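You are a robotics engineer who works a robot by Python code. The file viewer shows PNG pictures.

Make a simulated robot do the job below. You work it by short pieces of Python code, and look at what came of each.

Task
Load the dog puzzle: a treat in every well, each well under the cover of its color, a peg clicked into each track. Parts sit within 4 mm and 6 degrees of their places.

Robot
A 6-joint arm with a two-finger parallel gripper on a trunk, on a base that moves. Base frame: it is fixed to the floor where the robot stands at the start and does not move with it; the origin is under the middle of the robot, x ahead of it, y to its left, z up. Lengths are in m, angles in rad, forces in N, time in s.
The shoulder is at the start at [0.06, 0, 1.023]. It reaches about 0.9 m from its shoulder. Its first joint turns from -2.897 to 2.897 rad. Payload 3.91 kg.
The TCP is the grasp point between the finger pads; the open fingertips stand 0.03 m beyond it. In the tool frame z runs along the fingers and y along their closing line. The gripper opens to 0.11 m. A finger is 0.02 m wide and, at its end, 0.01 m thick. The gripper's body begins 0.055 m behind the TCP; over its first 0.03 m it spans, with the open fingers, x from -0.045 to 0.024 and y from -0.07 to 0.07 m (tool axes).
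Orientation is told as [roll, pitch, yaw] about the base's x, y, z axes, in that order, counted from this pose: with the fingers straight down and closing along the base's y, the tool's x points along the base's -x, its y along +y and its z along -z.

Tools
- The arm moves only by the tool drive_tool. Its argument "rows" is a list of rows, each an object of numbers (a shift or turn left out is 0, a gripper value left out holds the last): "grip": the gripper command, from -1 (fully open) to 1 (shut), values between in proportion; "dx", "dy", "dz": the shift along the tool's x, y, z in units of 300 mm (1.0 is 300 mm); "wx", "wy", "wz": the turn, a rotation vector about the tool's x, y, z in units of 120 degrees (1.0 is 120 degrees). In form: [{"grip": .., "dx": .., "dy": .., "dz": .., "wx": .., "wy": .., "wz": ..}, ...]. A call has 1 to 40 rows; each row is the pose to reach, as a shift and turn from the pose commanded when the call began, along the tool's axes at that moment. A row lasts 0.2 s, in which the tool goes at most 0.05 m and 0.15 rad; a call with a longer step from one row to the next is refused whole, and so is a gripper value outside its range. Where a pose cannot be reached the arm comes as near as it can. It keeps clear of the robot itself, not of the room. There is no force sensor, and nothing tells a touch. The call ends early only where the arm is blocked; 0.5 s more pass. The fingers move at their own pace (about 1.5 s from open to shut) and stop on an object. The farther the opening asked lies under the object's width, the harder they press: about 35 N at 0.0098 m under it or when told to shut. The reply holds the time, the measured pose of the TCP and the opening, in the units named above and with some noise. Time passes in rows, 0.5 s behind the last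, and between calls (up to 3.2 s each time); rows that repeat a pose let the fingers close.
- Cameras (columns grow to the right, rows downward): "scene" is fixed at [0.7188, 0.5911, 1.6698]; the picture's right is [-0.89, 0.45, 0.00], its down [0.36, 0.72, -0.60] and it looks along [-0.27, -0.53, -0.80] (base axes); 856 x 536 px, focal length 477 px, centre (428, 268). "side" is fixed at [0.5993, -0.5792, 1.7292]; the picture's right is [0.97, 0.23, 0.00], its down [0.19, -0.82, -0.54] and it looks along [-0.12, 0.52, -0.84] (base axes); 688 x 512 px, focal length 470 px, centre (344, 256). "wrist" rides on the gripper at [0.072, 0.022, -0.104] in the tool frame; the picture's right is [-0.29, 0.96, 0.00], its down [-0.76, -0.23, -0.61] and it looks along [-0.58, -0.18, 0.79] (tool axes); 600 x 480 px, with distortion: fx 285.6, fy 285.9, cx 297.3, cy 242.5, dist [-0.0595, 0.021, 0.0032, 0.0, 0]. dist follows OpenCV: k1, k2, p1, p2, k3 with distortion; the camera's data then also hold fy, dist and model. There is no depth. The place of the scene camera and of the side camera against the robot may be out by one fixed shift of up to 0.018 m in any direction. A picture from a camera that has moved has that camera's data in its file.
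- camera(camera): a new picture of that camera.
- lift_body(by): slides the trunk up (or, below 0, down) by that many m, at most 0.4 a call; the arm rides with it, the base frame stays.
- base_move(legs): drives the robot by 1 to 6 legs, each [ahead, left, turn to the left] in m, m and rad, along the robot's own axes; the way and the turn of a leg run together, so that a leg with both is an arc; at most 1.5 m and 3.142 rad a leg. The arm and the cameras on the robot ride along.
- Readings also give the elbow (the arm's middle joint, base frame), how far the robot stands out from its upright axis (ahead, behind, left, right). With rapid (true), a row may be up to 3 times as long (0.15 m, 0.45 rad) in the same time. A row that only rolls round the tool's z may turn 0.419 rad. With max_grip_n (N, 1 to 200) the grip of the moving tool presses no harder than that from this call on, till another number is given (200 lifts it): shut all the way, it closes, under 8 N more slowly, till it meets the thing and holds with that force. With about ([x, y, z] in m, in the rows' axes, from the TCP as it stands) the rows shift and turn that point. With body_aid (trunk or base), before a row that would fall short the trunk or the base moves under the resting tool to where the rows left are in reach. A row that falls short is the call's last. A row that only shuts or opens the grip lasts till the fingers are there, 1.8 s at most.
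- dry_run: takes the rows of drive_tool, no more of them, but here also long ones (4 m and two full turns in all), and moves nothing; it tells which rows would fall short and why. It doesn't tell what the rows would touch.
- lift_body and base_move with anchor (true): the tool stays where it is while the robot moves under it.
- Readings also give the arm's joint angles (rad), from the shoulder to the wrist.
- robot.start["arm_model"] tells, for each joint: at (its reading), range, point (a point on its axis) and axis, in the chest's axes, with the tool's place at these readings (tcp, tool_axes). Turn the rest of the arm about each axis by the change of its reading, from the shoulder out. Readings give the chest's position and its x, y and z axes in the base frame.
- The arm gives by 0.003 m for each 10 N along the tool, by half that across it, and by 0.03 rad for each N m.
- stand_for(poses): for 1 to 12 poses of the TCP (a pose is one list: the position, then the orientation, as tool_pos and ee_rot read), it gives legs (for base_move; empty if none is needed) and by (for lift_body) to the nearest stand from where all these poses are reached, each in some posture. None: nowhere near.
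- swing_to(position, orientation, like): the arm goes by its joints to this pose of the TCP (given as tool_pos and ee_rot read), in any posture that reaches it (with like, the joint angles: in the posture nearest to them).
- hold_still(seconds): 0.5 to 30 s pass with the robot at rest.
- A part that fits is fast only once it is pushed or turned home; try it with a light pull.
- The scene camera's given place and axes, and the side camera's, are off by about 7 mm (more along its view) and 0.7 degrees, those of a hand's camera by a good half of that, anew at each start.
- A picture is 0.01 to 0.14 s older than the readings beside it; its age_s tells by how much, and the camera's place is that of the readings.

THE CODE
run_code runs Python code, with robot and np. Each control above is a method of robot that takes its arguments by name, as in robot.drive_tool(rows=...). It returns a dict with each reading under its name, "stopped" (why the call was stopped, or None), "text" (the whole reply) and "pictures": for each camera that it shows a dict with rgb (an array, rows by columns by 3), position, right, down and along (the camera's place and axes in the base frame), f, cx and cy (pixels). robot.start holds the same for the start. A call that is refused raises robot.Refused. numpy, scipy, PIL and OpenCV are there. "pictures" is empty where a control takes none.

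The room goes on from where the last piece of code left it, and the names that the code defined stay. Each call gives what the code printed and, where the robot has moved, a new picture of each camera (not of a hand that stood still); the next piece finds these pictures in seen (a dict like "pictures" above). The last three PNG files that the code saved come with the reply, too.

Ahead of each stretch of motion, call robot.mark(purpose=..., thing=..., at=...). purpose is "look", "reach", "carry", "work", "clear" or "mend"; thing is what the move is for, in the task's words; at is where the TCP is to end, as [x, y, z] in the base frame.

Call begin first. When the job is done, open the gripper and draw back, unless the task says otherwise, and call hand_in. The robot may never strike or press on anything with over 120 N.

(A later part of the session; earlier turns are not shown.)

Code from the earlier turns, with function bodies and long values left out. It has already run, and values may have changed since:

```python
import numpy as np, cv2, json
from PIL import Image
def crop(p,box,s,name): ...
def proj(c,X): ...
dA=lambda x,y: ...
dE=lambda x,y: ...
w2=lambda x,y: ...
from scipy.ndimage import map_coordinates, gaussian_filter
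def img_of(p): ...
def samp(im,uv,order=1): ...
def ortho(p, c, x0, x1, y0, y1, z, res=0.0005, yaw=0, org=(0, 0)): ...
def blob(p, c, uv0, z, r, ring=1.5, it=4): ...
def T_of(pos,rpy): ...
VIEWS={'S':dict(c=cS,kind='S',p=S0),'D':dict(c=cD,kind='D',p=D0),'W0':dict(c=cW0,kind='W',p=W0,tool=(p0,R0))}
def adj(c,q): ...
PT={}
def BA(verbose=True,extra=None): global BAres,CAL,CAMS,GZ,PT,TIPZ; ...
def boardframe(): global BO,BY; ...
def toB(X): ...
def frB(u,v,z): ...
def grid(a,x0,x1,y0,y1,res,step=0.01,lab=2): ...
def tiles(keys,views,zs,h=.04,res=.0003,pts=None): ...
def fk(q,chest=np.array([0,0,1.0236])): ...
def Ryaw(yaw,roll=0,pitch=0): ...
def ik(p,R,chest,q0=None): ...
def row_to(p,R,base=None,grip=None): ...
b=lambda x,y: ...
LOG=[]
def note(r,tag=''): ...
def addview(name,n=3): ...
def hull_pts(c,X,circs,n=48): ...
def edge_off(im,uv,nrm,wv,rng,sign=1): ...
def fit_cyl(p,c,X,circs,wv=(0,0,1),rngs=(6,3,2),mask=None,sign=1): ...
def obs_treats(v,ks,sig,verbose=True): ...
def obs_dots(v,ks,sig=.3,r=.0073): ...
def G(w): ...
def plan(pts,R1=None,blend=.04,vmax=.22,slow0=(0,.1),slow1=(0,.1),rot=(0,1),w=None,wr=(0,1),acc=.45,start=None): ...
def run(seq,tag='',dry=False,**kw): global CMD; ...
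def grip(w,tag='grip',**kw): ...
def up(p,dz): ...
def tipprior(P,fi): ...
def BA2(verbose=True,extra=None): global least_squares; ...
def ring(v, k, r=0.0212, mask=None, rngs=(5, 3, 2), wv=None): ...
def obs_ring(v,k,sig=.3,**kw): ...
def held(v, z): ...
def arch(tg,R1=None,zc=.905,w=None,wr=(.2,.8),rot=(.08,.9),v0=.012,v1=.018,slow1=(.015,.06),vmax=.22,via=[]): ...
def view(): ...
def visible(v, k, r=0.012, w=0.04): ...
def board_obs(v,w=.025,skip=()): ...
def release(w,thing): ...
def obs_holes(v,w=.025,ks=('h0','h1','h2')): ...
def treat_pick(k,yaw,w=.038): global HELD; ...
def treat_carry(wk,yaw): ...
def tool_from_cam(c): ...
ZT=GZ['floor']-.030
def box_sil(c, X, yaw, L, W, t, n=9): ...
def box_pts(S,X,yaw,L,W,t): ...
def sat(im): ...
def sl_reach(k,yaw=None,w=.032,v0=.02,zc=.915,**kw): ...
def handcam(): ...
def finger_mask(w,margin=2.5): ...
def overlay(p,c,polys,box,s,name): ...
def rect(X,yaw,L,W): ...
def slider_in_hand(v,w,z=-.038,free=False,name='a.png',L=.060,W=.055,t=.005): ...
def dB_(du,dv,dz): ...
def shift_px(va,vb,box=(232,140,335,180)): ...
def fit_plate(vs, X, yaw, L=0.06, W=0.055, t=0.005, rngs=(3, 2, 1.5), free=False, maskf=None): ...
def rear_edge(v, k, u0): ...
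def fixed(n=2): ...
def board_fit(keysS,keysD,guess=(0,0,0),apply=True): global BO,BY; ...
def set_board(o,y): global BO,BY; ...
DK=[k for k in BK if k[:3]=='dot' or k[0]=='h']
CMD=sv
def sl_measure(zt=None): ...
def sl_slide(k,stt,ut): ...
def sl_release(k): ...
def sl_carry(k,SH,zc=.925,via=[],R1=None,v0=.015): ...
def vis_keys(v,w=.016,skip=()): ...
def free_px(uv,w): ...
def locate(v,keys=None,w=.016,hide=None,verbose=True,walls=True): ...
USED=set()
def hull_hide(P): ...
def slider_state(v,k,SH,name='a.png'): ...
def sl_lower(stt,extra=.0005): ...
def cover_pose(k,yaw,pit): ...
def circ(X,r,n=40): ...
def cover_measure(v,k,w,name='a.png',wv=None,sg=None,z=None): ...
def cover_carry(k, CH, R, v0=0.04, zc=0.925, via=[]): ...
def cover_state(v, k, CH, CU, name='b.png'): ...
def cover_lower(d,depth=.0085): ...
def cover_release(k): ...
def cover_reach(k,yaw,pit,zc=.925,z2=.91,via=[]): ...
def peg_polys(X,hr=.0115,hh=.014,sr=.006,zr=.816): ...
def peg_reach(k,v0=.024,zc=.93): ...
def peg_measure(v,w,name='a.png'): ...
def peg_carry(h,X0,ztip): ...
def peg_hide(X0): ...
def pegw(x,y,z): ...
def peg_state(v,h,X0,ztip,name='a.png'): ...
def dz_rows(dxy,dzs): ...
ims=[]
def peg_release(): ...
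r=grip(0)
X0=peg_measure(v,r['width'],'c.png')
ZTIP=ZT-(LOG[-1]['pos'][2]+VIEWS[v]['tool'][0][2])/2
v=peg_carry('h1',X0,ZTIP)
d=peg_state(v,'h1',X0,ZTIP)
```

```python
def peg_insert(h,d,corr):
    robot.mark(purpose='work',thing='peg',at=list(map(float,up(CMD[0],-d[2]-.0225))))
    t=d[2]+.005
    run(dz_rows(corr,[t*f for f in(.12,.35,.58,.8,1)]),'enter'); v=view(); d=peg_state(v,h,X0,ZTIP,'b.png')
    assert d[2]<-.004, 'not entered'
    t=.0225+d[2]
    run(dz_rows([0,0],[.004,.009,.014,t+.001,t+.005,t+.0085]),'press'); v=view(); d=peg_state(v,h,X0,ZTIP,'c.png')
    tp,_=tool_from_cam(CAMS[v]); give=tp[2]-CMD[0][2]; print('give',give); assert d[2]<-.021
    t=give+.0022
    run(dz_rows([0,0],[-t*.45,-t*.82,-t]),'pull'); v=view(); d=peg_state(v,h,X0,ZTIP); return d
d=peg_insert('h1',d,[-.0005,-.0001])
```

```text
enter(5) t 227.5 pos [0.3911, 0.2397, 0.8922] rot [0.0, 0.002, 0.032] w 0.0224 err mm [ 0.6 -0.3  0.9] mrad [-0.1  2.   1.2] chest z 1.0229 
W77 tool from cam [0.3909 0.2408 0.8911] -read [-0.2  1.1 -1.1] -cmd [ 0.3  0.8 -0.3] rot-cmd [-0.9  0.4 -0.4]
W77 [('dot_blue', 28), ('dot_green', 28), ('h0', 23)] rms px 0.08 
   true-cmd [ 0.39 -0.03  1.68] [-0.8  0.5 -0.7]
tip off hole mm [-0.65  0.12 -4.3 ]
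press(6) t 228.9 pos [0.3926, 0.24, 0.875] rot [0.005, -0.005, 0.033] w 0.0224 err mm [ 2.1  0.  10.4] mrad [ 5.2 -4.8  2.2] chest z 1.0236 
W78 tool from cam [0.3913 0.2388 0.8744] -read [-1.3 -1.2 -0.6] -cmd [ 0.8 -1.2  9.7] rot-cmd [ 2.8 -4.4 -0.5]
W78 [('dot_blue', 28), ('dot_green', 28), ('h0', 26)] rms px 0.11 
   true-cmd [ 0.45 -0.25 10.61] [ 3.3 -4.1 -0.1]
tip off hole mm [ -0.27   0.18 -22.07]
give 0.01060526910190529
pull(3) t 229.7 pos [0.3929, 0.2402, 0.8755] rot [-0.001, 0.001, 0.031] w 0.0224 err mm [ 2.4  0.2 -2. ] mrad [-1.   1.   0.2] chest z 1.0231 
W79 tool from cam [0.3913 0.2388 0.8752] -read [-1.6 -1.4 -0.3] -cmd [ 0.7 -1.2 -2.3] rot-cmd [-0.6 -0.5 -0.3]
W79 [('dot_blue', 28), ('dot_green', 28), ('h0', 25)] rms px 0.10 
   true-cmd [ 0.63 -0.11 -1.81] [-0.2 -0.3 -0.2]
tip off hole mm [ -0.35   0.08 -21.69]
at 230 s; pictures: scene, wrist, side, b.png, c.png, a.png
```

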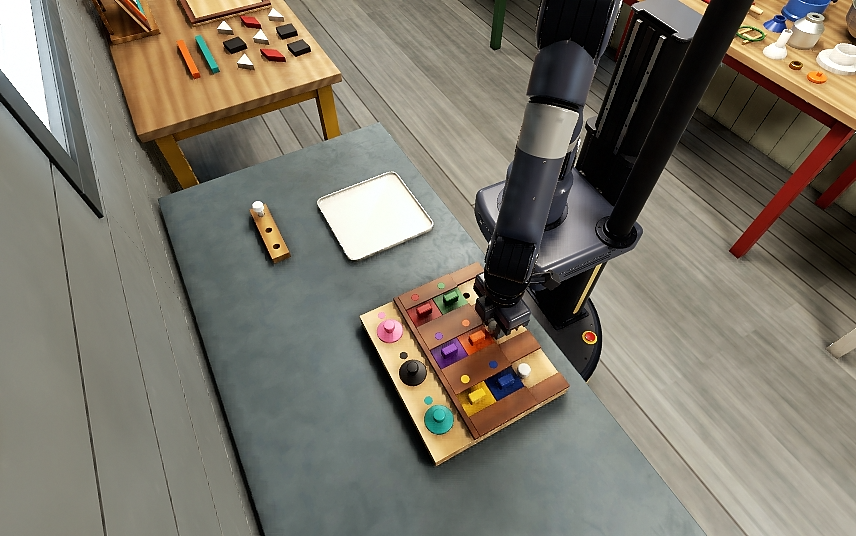

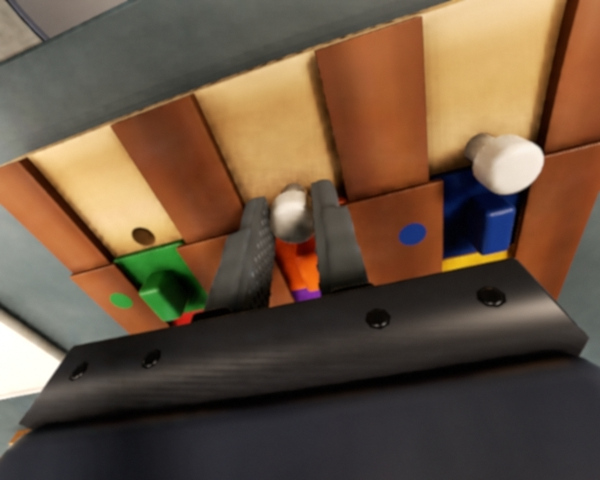

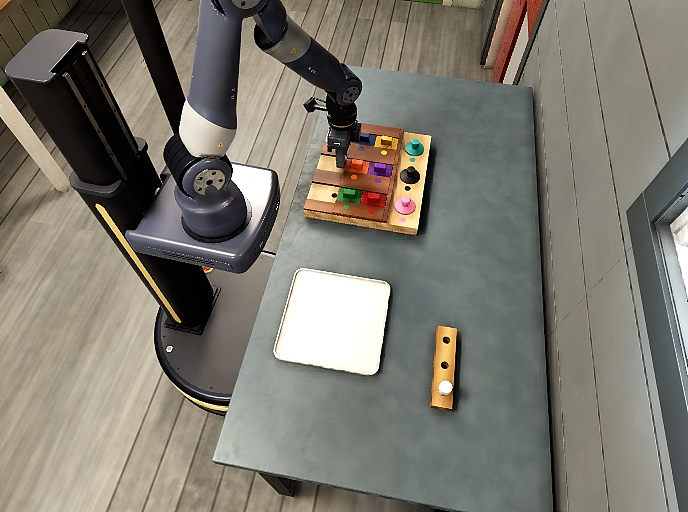

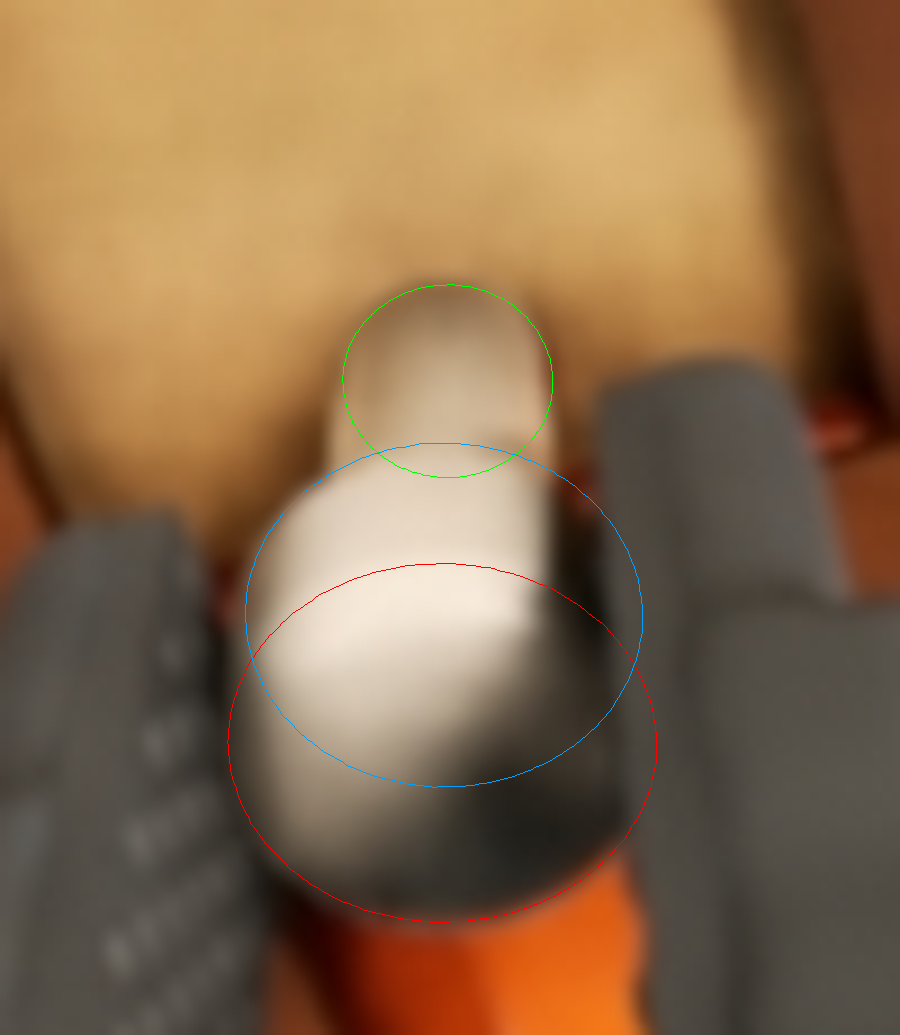

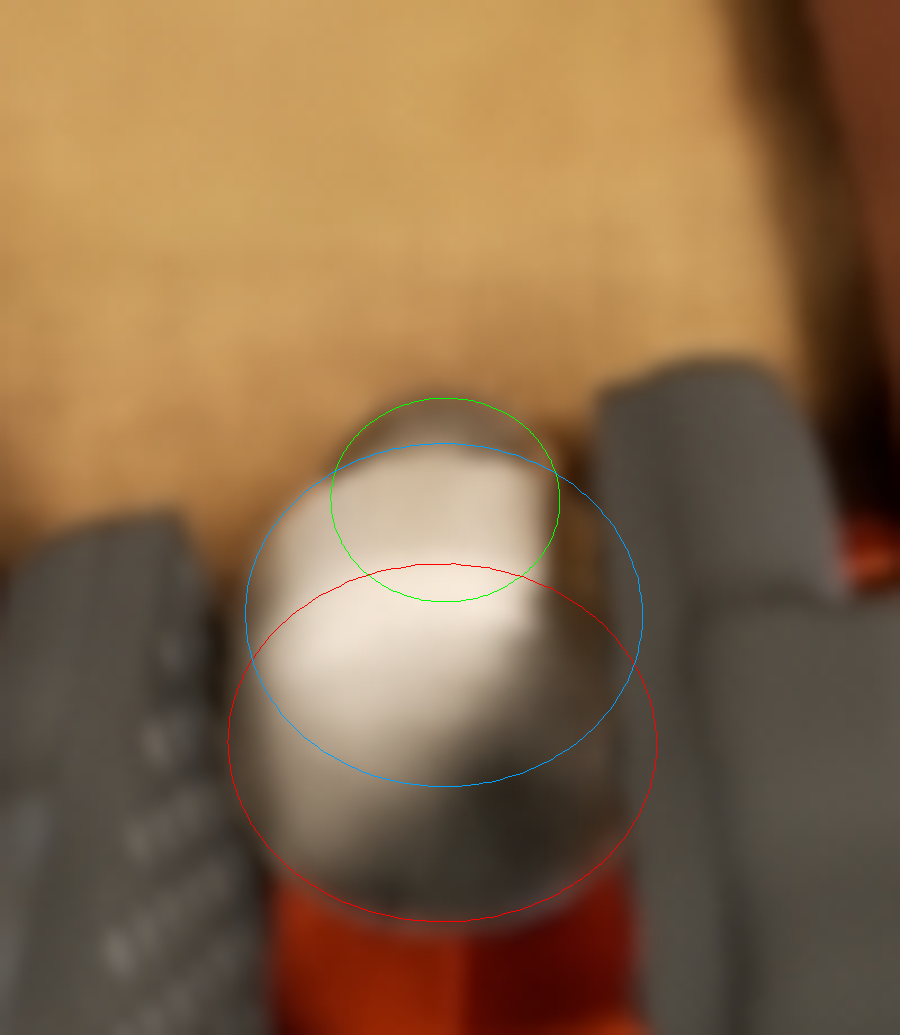

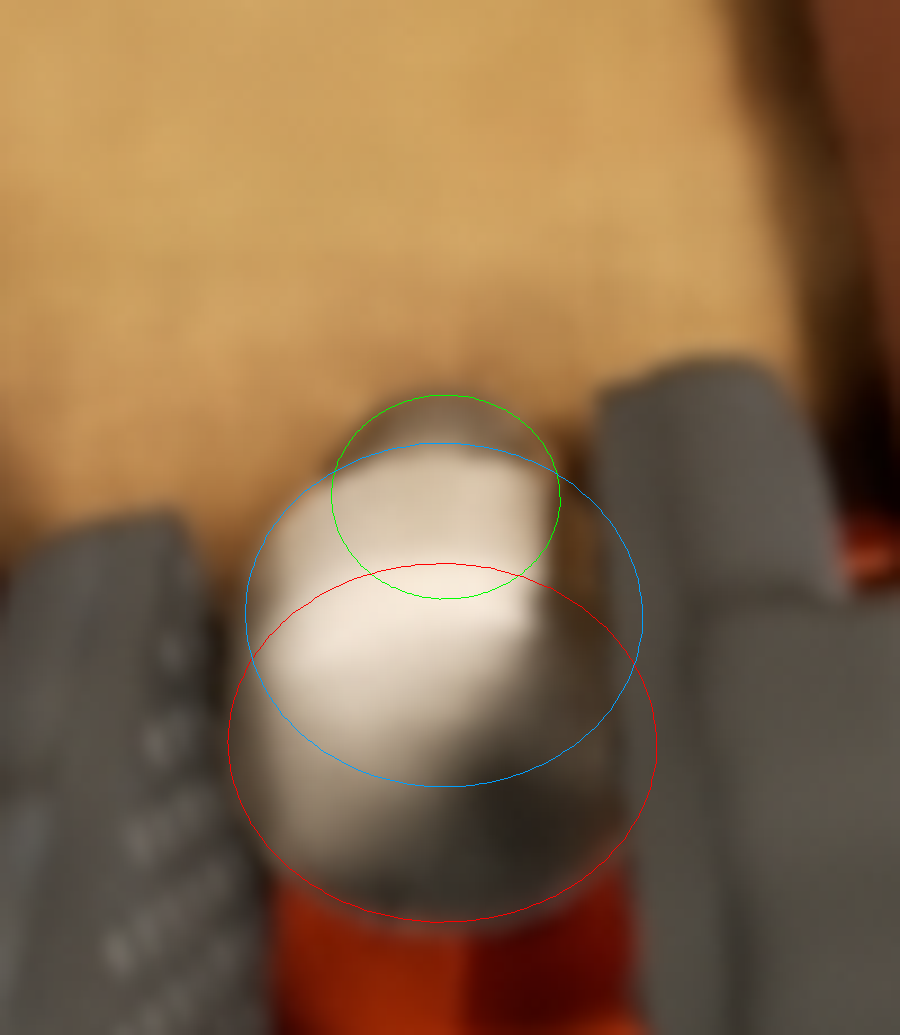

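```python
peg_release(); USED.add('h1')
v=peg_reach('peg0',v0=.022,zc=.925); X0=peg_measure(v,.04,'c.png'); assert abs(X0[1])<.002 and abs(X0[0])<.004
fixed(2); q=board_fit([k for k in DK if k not in USED],[],apply=False)
r=grip(0); assert .019<r['width']<.025
v=view(); X0=peg_measure(v,r['width'],'c.png'); ZTIP=ZT-(LOG[-1]['pos'][2]+VIEWS[v]['tool'][0][2])/2; print(ZTIP)
v=peg_carry('h0',X0+[.0006,0,0],ZTIP); d=peg_state(v,'h0',X0,ZTIP)
```

```text
open(1) t 230.3 pos [0.3913, 0.2397, 0.8792] rot [-0.002, 0.001, 0.031] w 0.0325 err mm [ 0.8 -0.3  1.7] mrad [-2.   0.9  0.2] chest z 1.0236 
to peg0(19) t 235.1 pos [0.7209, -0.2851, 0.8659] rot [0.001, -0.001, 0.031] w 0.0405 err mm [ 1.6 -1.9 -0.6] mrad [ 1.  -1.   0.2] chest z 1.0224 
W80 tool from cam [ 0.7194 -0.2837  0.8664] -read [-1.5  1.4  0.5] -cmd [ 0.1 -0.5 -0.1] rot-cmd [ 1.6 -3.5  2. ]
head in hand mm [  1.37   0.15 -17.16] dr 0.22 rms 0.37 f 0.76
board moved mm [-0.02  0.04] mrad 0.3 n [10] rms 0.06
grip(1) t 235.9 pos [0.7198, -0.2859, 0.8659] rot [0.001, -0.001, 0.031] w 0.0224 err mm [ 0.5 -2.7 -0.6] mrad [ 1.  -1.   0.2] chest z 1.0224 
W81 tool from cam [ 0.7209 -0.2843  0.8663] -read [1.1 1.6 0.4] -cmd [ 1.6 -1.1 -0.2] rot-cmd [ 2.7 -3.8  1.1]
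head in hand mm [  1.61  -0.17 -17.11] dr 0.15 rms 0.18 f 0.28
-0.06805462535361262
to h0(20) t 240.4 pos [0.3934, 0.1405, 0.9059] rot [-0.001, 0.002, 0.031] w 0.0224 err mm [-0.8  0.7  2.6] mrad [-1.1  2.   0.2] chest z 1.0225 
W82 tool from cam [0.3929 0.1404 0.905 ] -read [-0.5 -0.1 -0.9] -cmd [-1.3  0.6  1.7] rot-cmd [ 0.   1.7 -0.7]
W82 [('dot_blue', 28), ('dot_orange', 28), ('dot_purple', 15), ('dot_yellow', 28)] rms px 0.13 
   true-cmd [-1.68  1.27  1.21] [-0.7  2.9 -1. ]
tip off hole mm [-2.98  1.5   8.71]
at 240 s; pictures: scene, wrist, side, c.png, a.png
```

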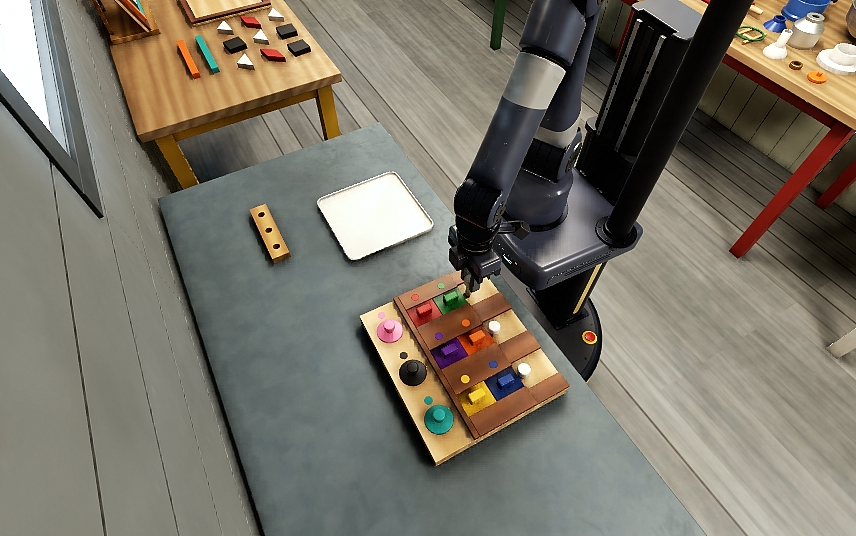

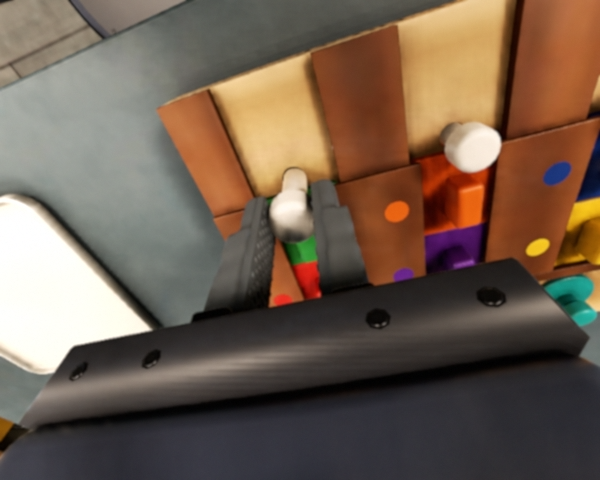

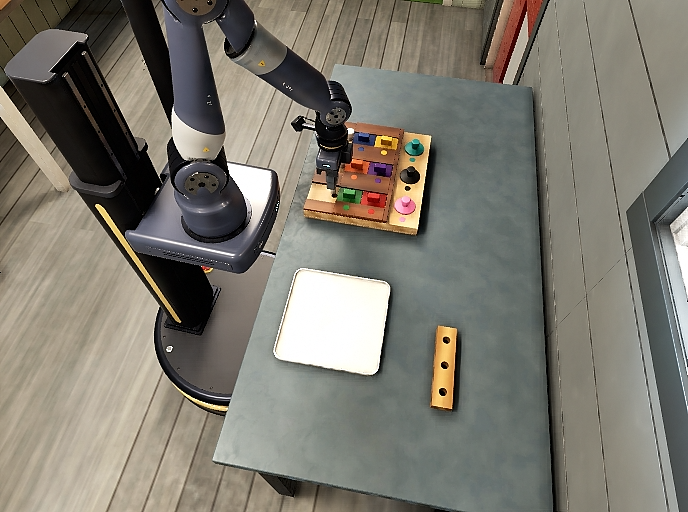

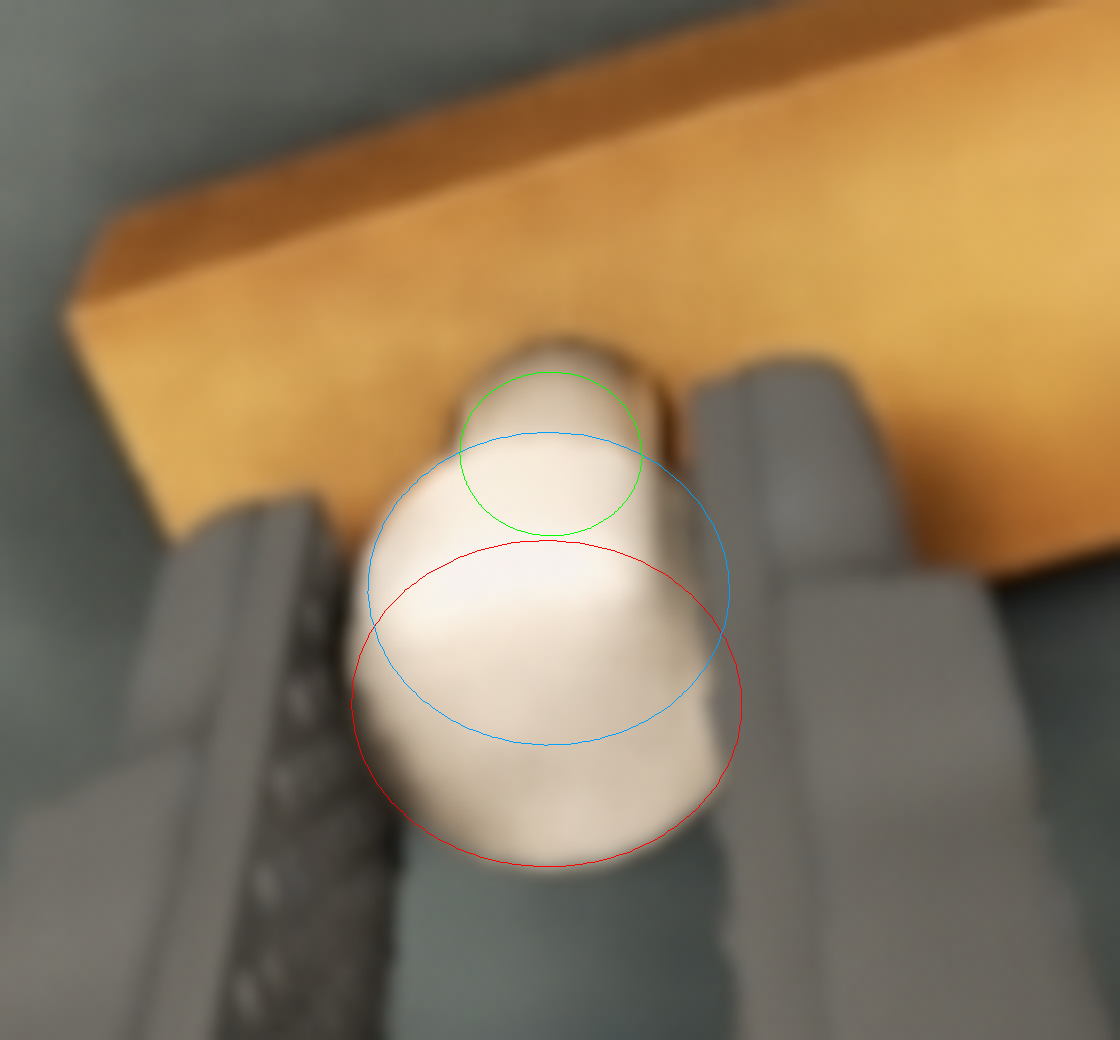

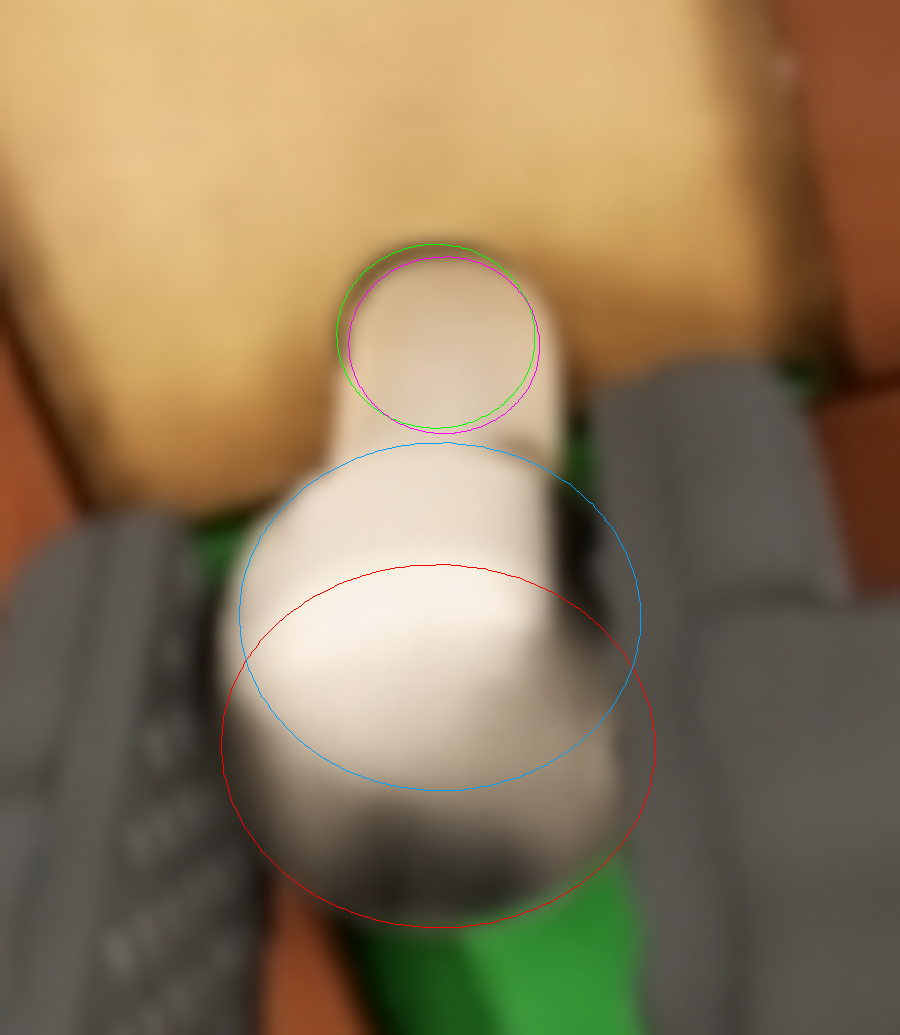

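```python
def shaft_mid(v,row):
    im=img_of(VIEWS[v]['p']); xs=np.arange(276,312,.1); b=np.mean([samp(im,np.stack([xs,0*xs+row+o],-1))[:,2] for o in(-1,0,1)],0); g=np.gradient(gaussian_filter(b,6))
    l=xs[np.argmax(g[:150])]; r=xs[200+np.argmin(g[200:])]; return round((l+r)/2,2),round(r-l,2)
for vv in('W69','W76','W82'): print(vv,[shaft_mid(vv,r) for r in(178,182,186)])
m=lambda vv:np.mean([shaft_mid(vv,r)[0] for r in(178,182,186)])
dy=(m('W82')-(m('W69')+m('W76'))/2)*.17/285.6; print('lean y',dy)
def peg_state2(v,name='a.png'): return peg_state(v,'h0',X0,ZTIP,name)+np.array([-.3*dy,dy,0])
d=peg_state2(v); print(d)
# the arm settles toward about (+0.4,0) mm of its command as it goes down
err=tool_from_cam(CAMS[v])[0]-CMD[0]; corr=-d[:2]+.6*(err[:2]-[.0004,0]); print(corr)
run(dz_rows(corr,[.002,.0055]),'align'); v=view(); d=peg_state2(v); print(d)
```

```text
W69 [(np.float64(294.35), np.float64(22.9)), (np.float64(294.4), np.float64(24.0)), (np.float64(294.15), np.float64(24.9))]
W76 [(np.float64(294.0), np.float64(22.4)), (np.float64(294.0), np.float64(23.6)), (np.float64(293.9), np.float64(24.6))]
W82 [(np.float64(295.2), np.float64(22.8)), (np.float64(295.05), np.float64(24.1)), (np.float64(294.9), np.float64(24.8))]
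lean y 0.0005456349206349319
W82 [('dot_blue', 28), ('dot_orange', 28), ('dot_purple', 15), ('dot_yellow', 28)] rms px 0.13 
   true-cmd [-1.68  1.27  1.21] [-0.7  2.9 -1. ]
tip off hole mm [-2.98  1.5   8.71]
[-0.0031  0.002   0.0087]
[ 0.0019 -0.0013]
align(2) t 241.7 pos [0.3964, 0.1365, 0.8984] rot [-0.001, 0.002, 0.031] w 0.0224 err mm [ 0.3 -2.   0.6] mrad [-1.1  2.   0.2] chest z 1.0225 
W83 tool from cam [0.3969 0.1372 0.8986] -read [0.5 0.7 0.2] -cmd [ 0.8 -1.3  0.8] rot-cmd [ 2.4  0.4 -0.1]
W83 [('dot_blue', 28), ('dot_orange', 28), ('dot_yellow', 28)] rms px 0.11 
   true-cmd [-0.17 -0.78  0.56] [ 2.   2.9 -0.2]
tip off hole mm [ 0.43 -1.65  2.56]
[ 0.0003 -0.0011  0.0026]
at 242 s; pictures: scene, wrist, side, a.png
```

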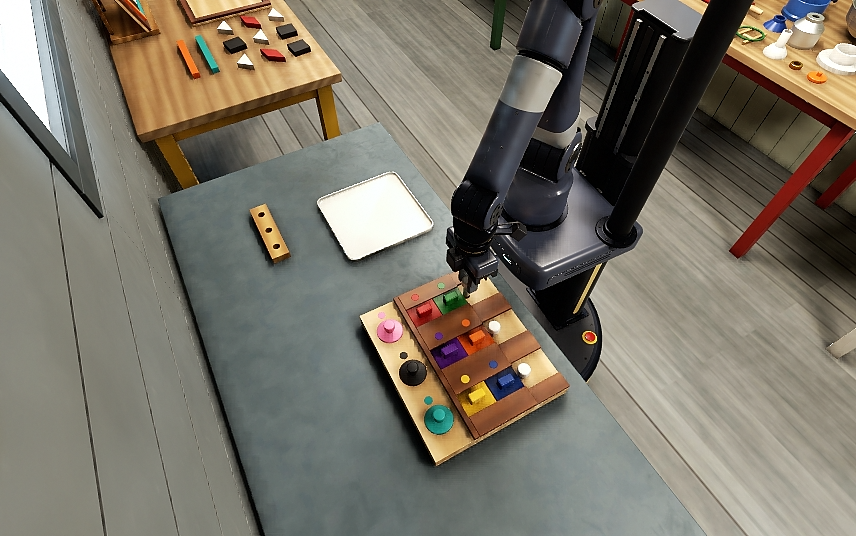

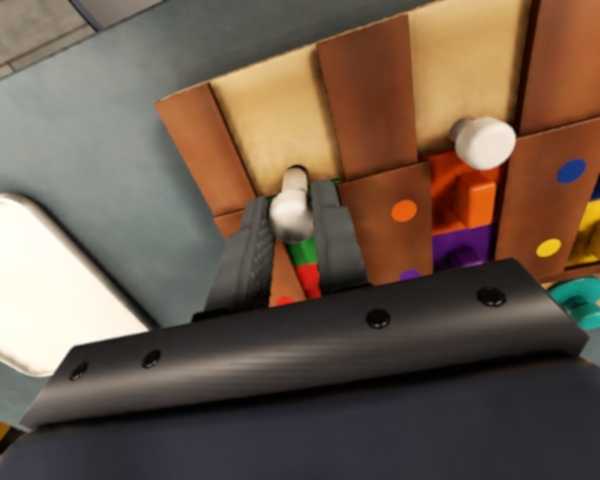

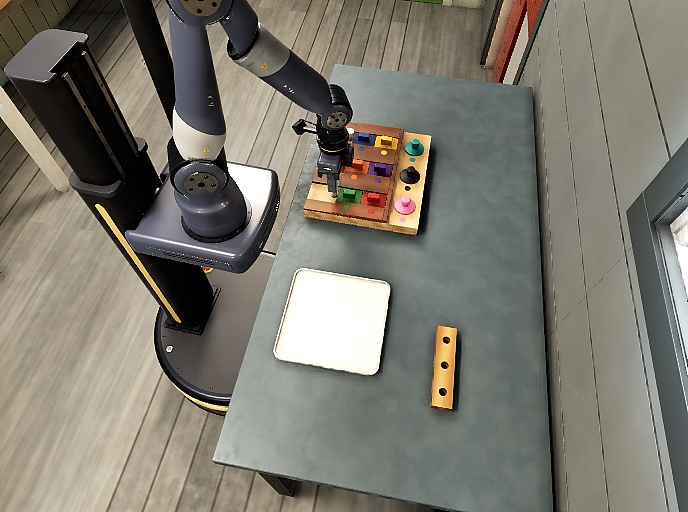

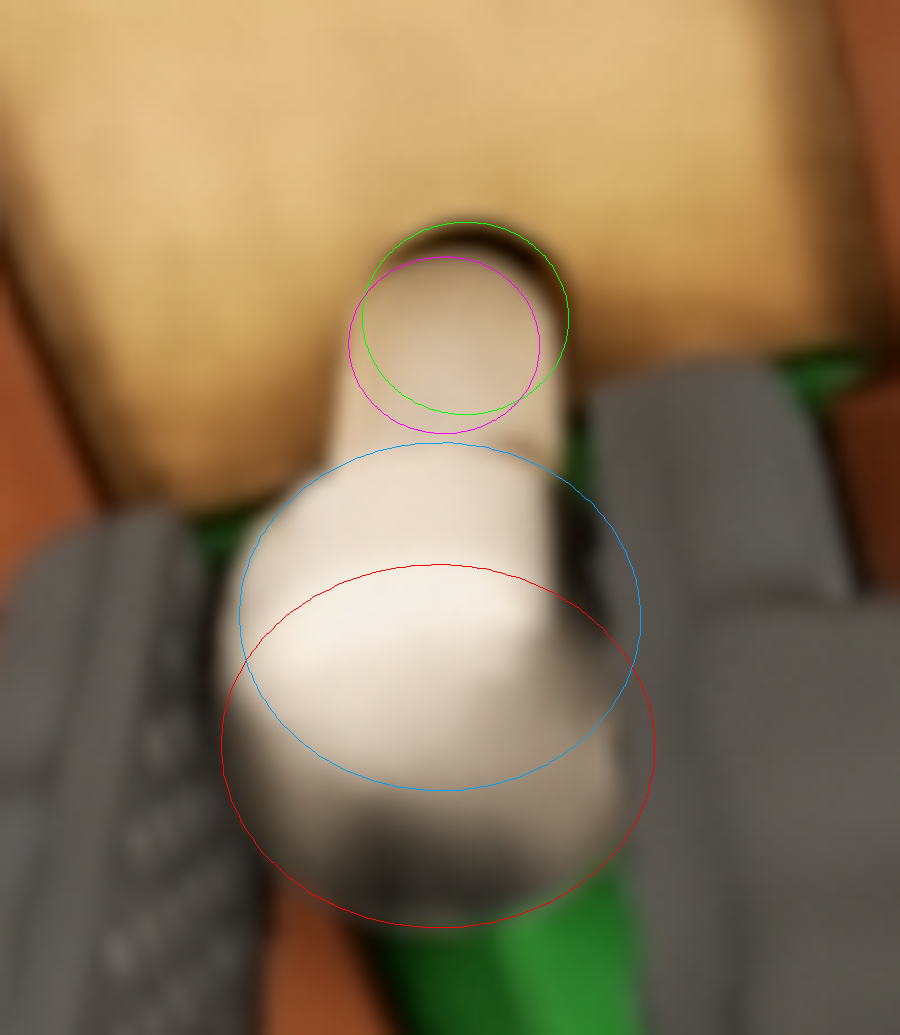

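```python
d=peg_insert('h0',d,[-.0001,.0006])
```

```text
enter(5) t 243.1 pos [0.3971, 0.1376, 0.8899] rot [-0.001, 0.003, 0.032] w 0.0224 err mm [ 1.1 -1.5 -0.3] mrad [-1.1  3.   1.2] chest z 1.0225 
W84 tool from cam [0.398  0.1379 0.8893] -read [ 0.9  0.3 -0.6] -cmd [ 2.  -1.2 -0.9] rot-cmd [ 1.7  2.  -0.9]
W84 [('dot_blue', 26), ('dot_orange', 28), ('dot_yellow', 28)] rms px 0.11 
   true-cmd [ 0.84 -0.14  0.06] [ 1.8  4.1 -0.6]
tip off hole mm [ 1.25 -0.42 -5.5 ]
press(6) t 244.6 pos [0.3961, 0.139, 0.874] rot [0.004, -0.002, 0.033] w 0.0224 err mm [ 0.1 -0.1  9.3] mrad [ 4.1 -1.9  2.2] chest z 1.0229 
W85 tool from cam [0.3965 0.1396 0.8741] -read [0.4 0.6 0.1] -cmd [0.5 0.5 9.4] rot-cmd [ 3.3 -1.3 -0.1]
W85 [('dot_orange', 28), ('dot_yellow', 27)] rms px 0.15 
   true-cmd [0.23 0.47 8.85] [ 3.3 -0.9 -0.4]
tip off hole mm [  0.98   0.28 -22.21]
give 0.008846600898857915
pull(3) t 245.4 pos [0.3963, 0.1391, 0.8744] rot [0.002, 0.002, 0.031] w 0.0224 err mm [ 0.3 -0.  -1.4] mrad [1.9 2.1 0.2] chest z 1.0214 
W86 tool from cam [0.3976 0.1397 0.873 ] -read [ 1.3  0.6 -1.4] -cmd [ 1.6  0.6 -2.8] rot-cmd [ 1.7 -0.1 -1. ]
W86 [('dot_orange', 28), ('dot_yellow', 26)] rms px 0.14 
   true-cmd [ 0.67  0.69 -2.37] [1.9 0.3 0. ]
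tip off hole mm [  1.35   0.41 -22.38]
at 245 s; pictures: scene, wrist, side, b.png, c.png, a.png
```

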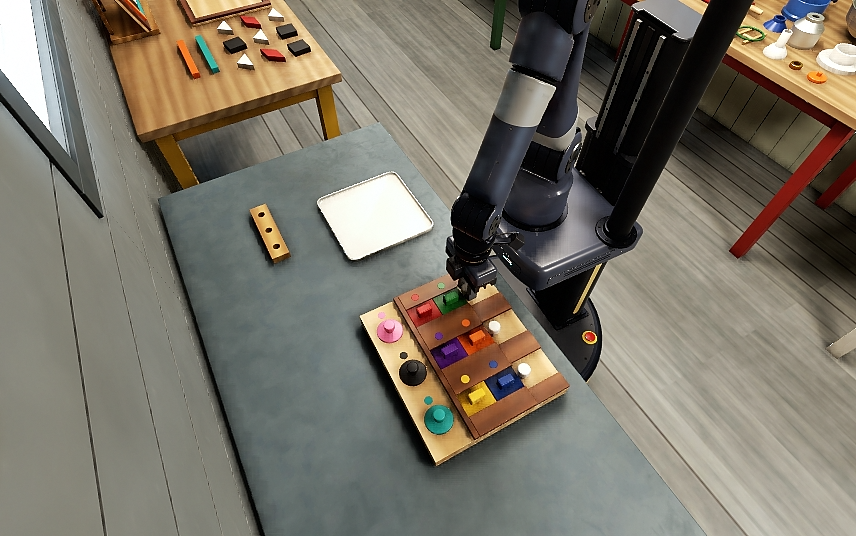

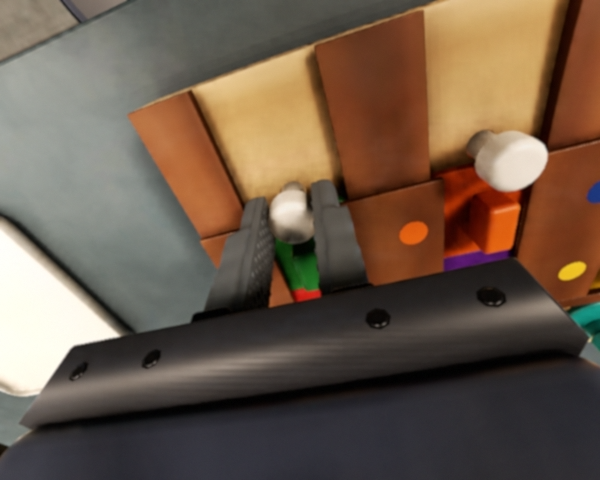

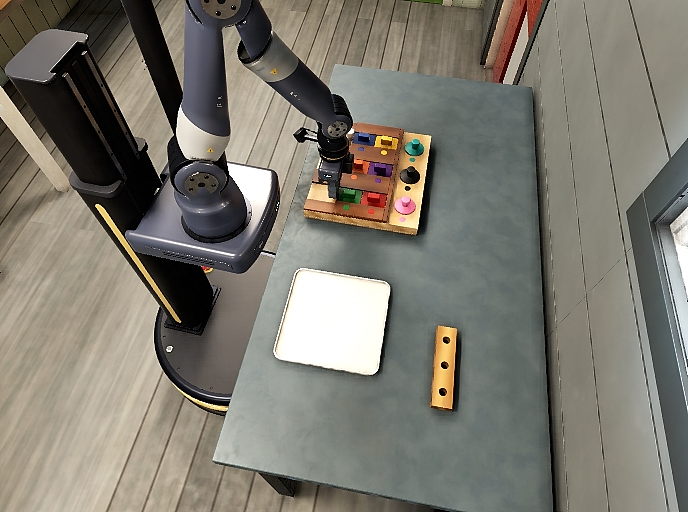

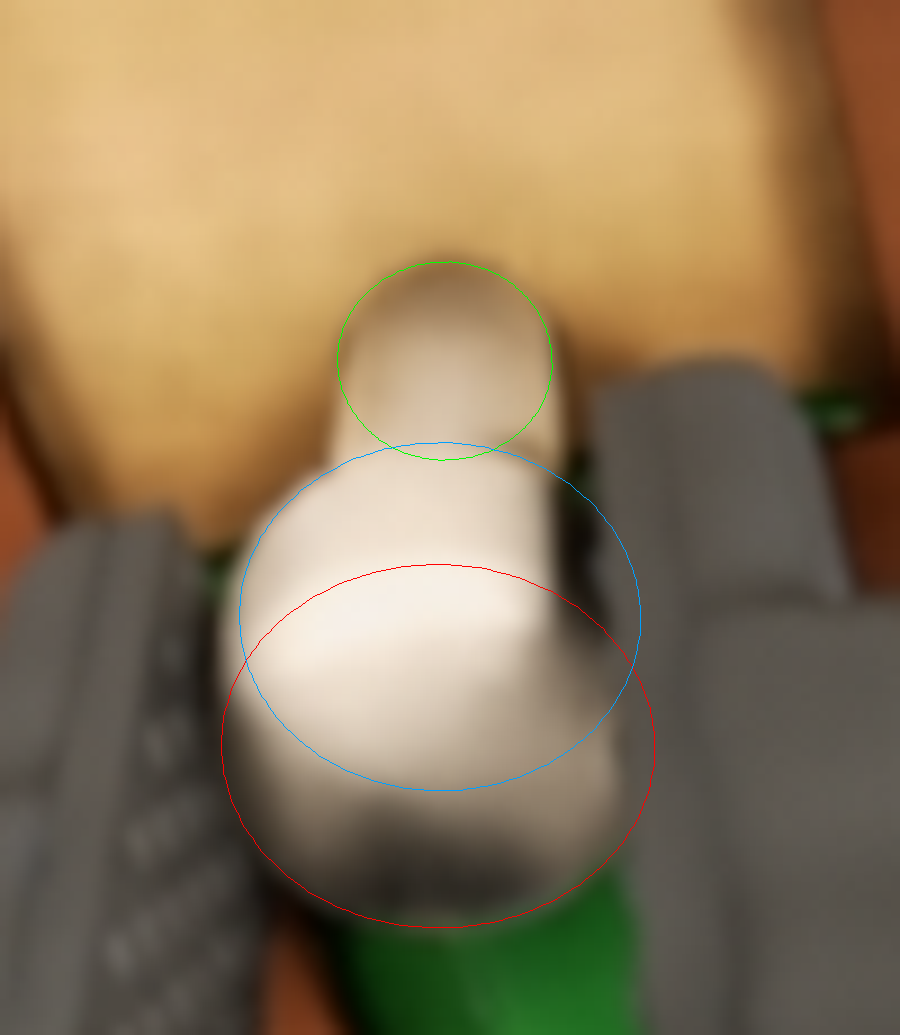

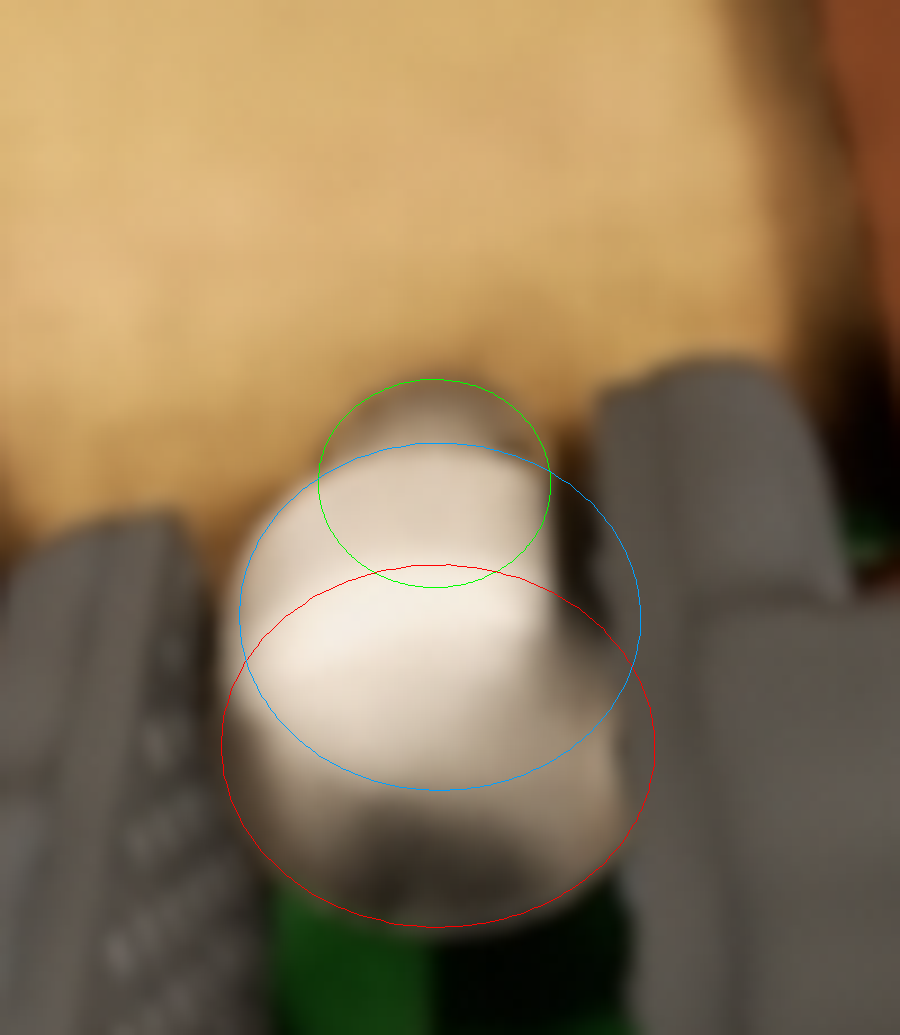

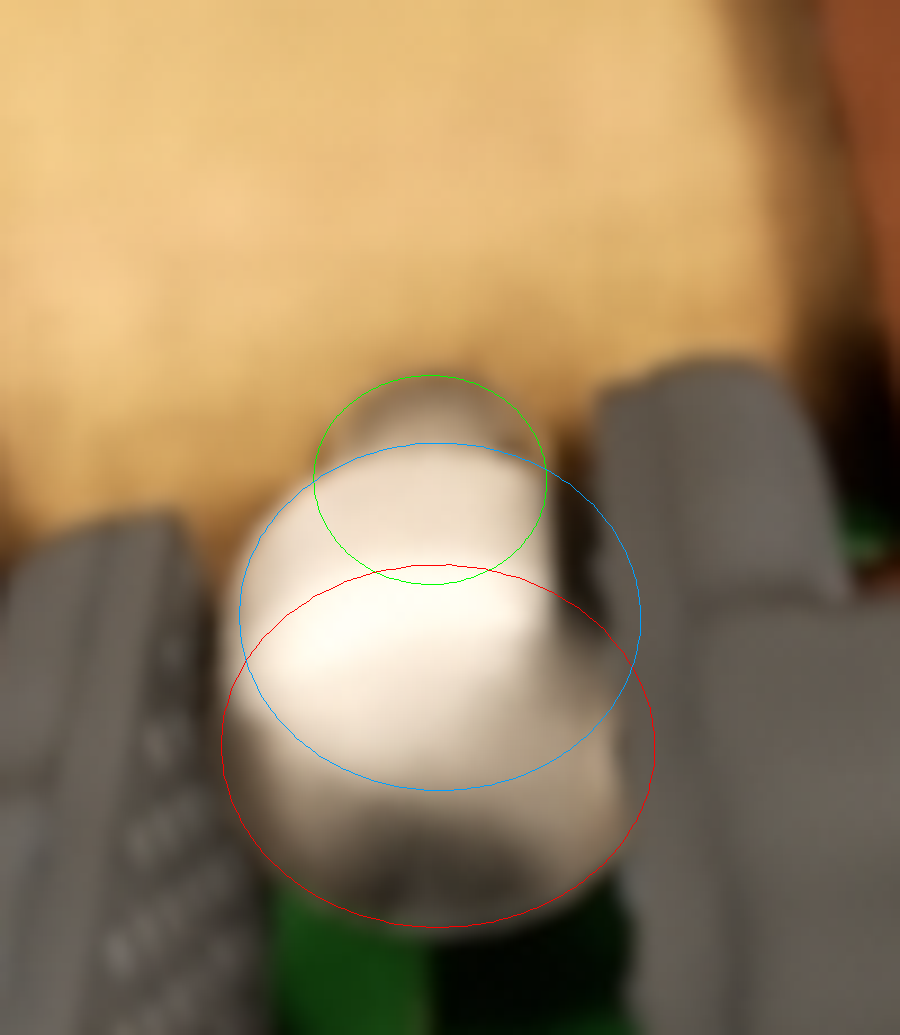

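```python
import inspect
peg_release()
robot.mark(purpose='clear',thing='peg',at=[.42,-.12,1.02])
seq=plan([up(CMD[0],.10),[.42,-.12,1.02]],blend=[(.06,.08)],w=.11,wr=(.22,.9))
for p,R,g in seq: print(np.round(p,3),g)
r=run(seq,'back')
print(r['text'])
```

```text
open(1) t 246.6 pos [0.3961, 0.1388, 0.8747] rot [0.001, 0.002, 0.031] w 0.0325 err mm [ 0.1 -0.3 -1.1] mrad [0.9 2.  0.2] chest z 1.0218 
[0.396 0.139 0.885] None
[0.396 0.139 0.909] None
[0.397 0.133 0.946] None
[0.399 0.105 0.974] -1.0
[0.403 0.068 0.988] -1.0
[0.406 0.029 0.995] -1.0
[ 0.41  -0.011  1.001] -1.0
[ 0.414 -0.05   1.008] -1.0
[ 0.417 -0.087  1.014] -1.0
[ 0.419 -0.111  1.018] -1.0
[ 0.42 -0.12  1.02] -1.0
back(11) t 249.4 pos [0.4197, -0.1204, 1.0203] rot [-0.001, 0.003, 0.031] w 0.1101 err mm [-0.3 -0.4  0.3] mrad [-1.1  3.   0.2] chest z 1.0223 
clock: 249.4
tool_pos: [0.4197, -0.1204, 1.0203]
ee_rot: [-0.001, 0.003, 0.031]
width: 0.1101
joint angles: [0.41, 0.093, 0.0, 1.892, -0.002, 1.161, -0.442]
elbow: [0.1488, -0.0048, 1.39]
joints allow a turn about the tool's z of: [3.316, -2.443]
trunk travel left (down, up): [-0.463, 0.127]
robot x, y, heading: [0.0879, 0.0017, 0.001]
stands out: [0.387, 0.296, 0.296, 0.296]
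chest position: [0.0866, -0.0007, 1.0223]
chest axes: [[1.0, -0.0018, -0.0001], [0.0018, 1.0, -0.0003], [0.0001, 0.0003, 1.0]]
at 249 s; pictures: scene, wrist, side
```

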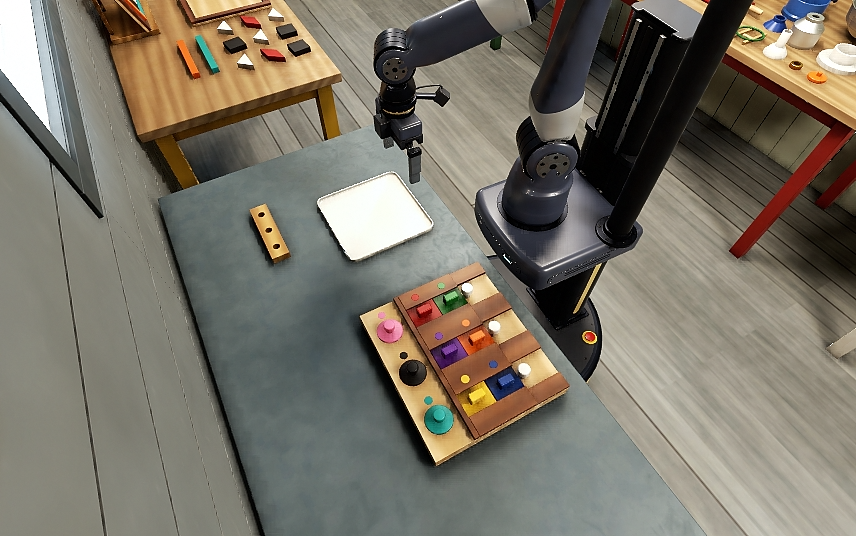

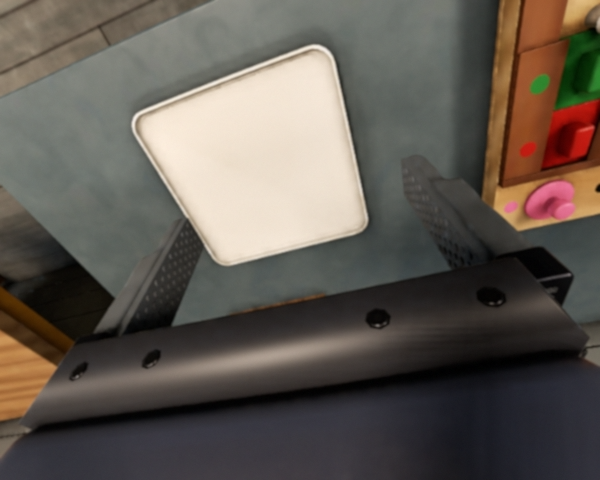

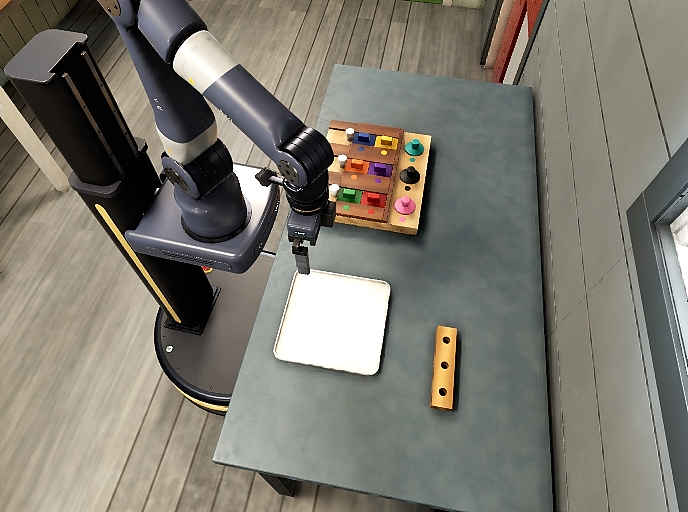

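```python
fixed(3)
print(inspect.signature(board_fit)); print(list(DK.keys())); print(list(VIEWS.keys())[-6:])
try:
    print(board_fit([k for k in DK if k[:3]=='dot'],['S','D'],apply=False))
except Exception as e:
    print('fit err',repr(e))
crop(VIEWS['S']['p'],(345,245,585,475),5,'a.png')
crop(VIEWS['D']['p'],(305,105,445,245),7,'b.png')
```

```text
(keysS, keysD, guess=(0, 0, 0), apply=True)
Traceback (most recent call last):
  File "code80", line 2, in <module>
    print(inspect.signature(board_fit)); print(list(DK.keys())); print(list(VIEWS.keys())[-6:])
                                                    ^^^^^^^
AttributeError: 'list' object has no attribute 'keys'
at 249 s; pictures: none, as the robot has not moved
```

```python
print(DK)
dots=[k for k in DK if k[:3]=='dot']
try:
    print(board_fit(dots,dots,apply=False))
except Exception as e:
    print('fit err',repr(e))
crop(VIEWS['S']['p'],(345,245,585,475),5,'a.png')
crop(VIEWS['D']['p'],(305,105,445,245),7,'b.png')
```

```text
['dot_black', 'dot_blue', 'dot_green', 'dot_orange', 'dot_pink', 'dot_purple', 'dot_red', 'dot_teal', 'dot_yellow', 'h0', 'h1', 'h2']
board moved mm [-0.07 -0.08] mrad -0.4 n [9, 9] rms 0.09
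[-0.0001 -0.0001 -0.0004]
at 249 s; pictures: a.png, b.png
```

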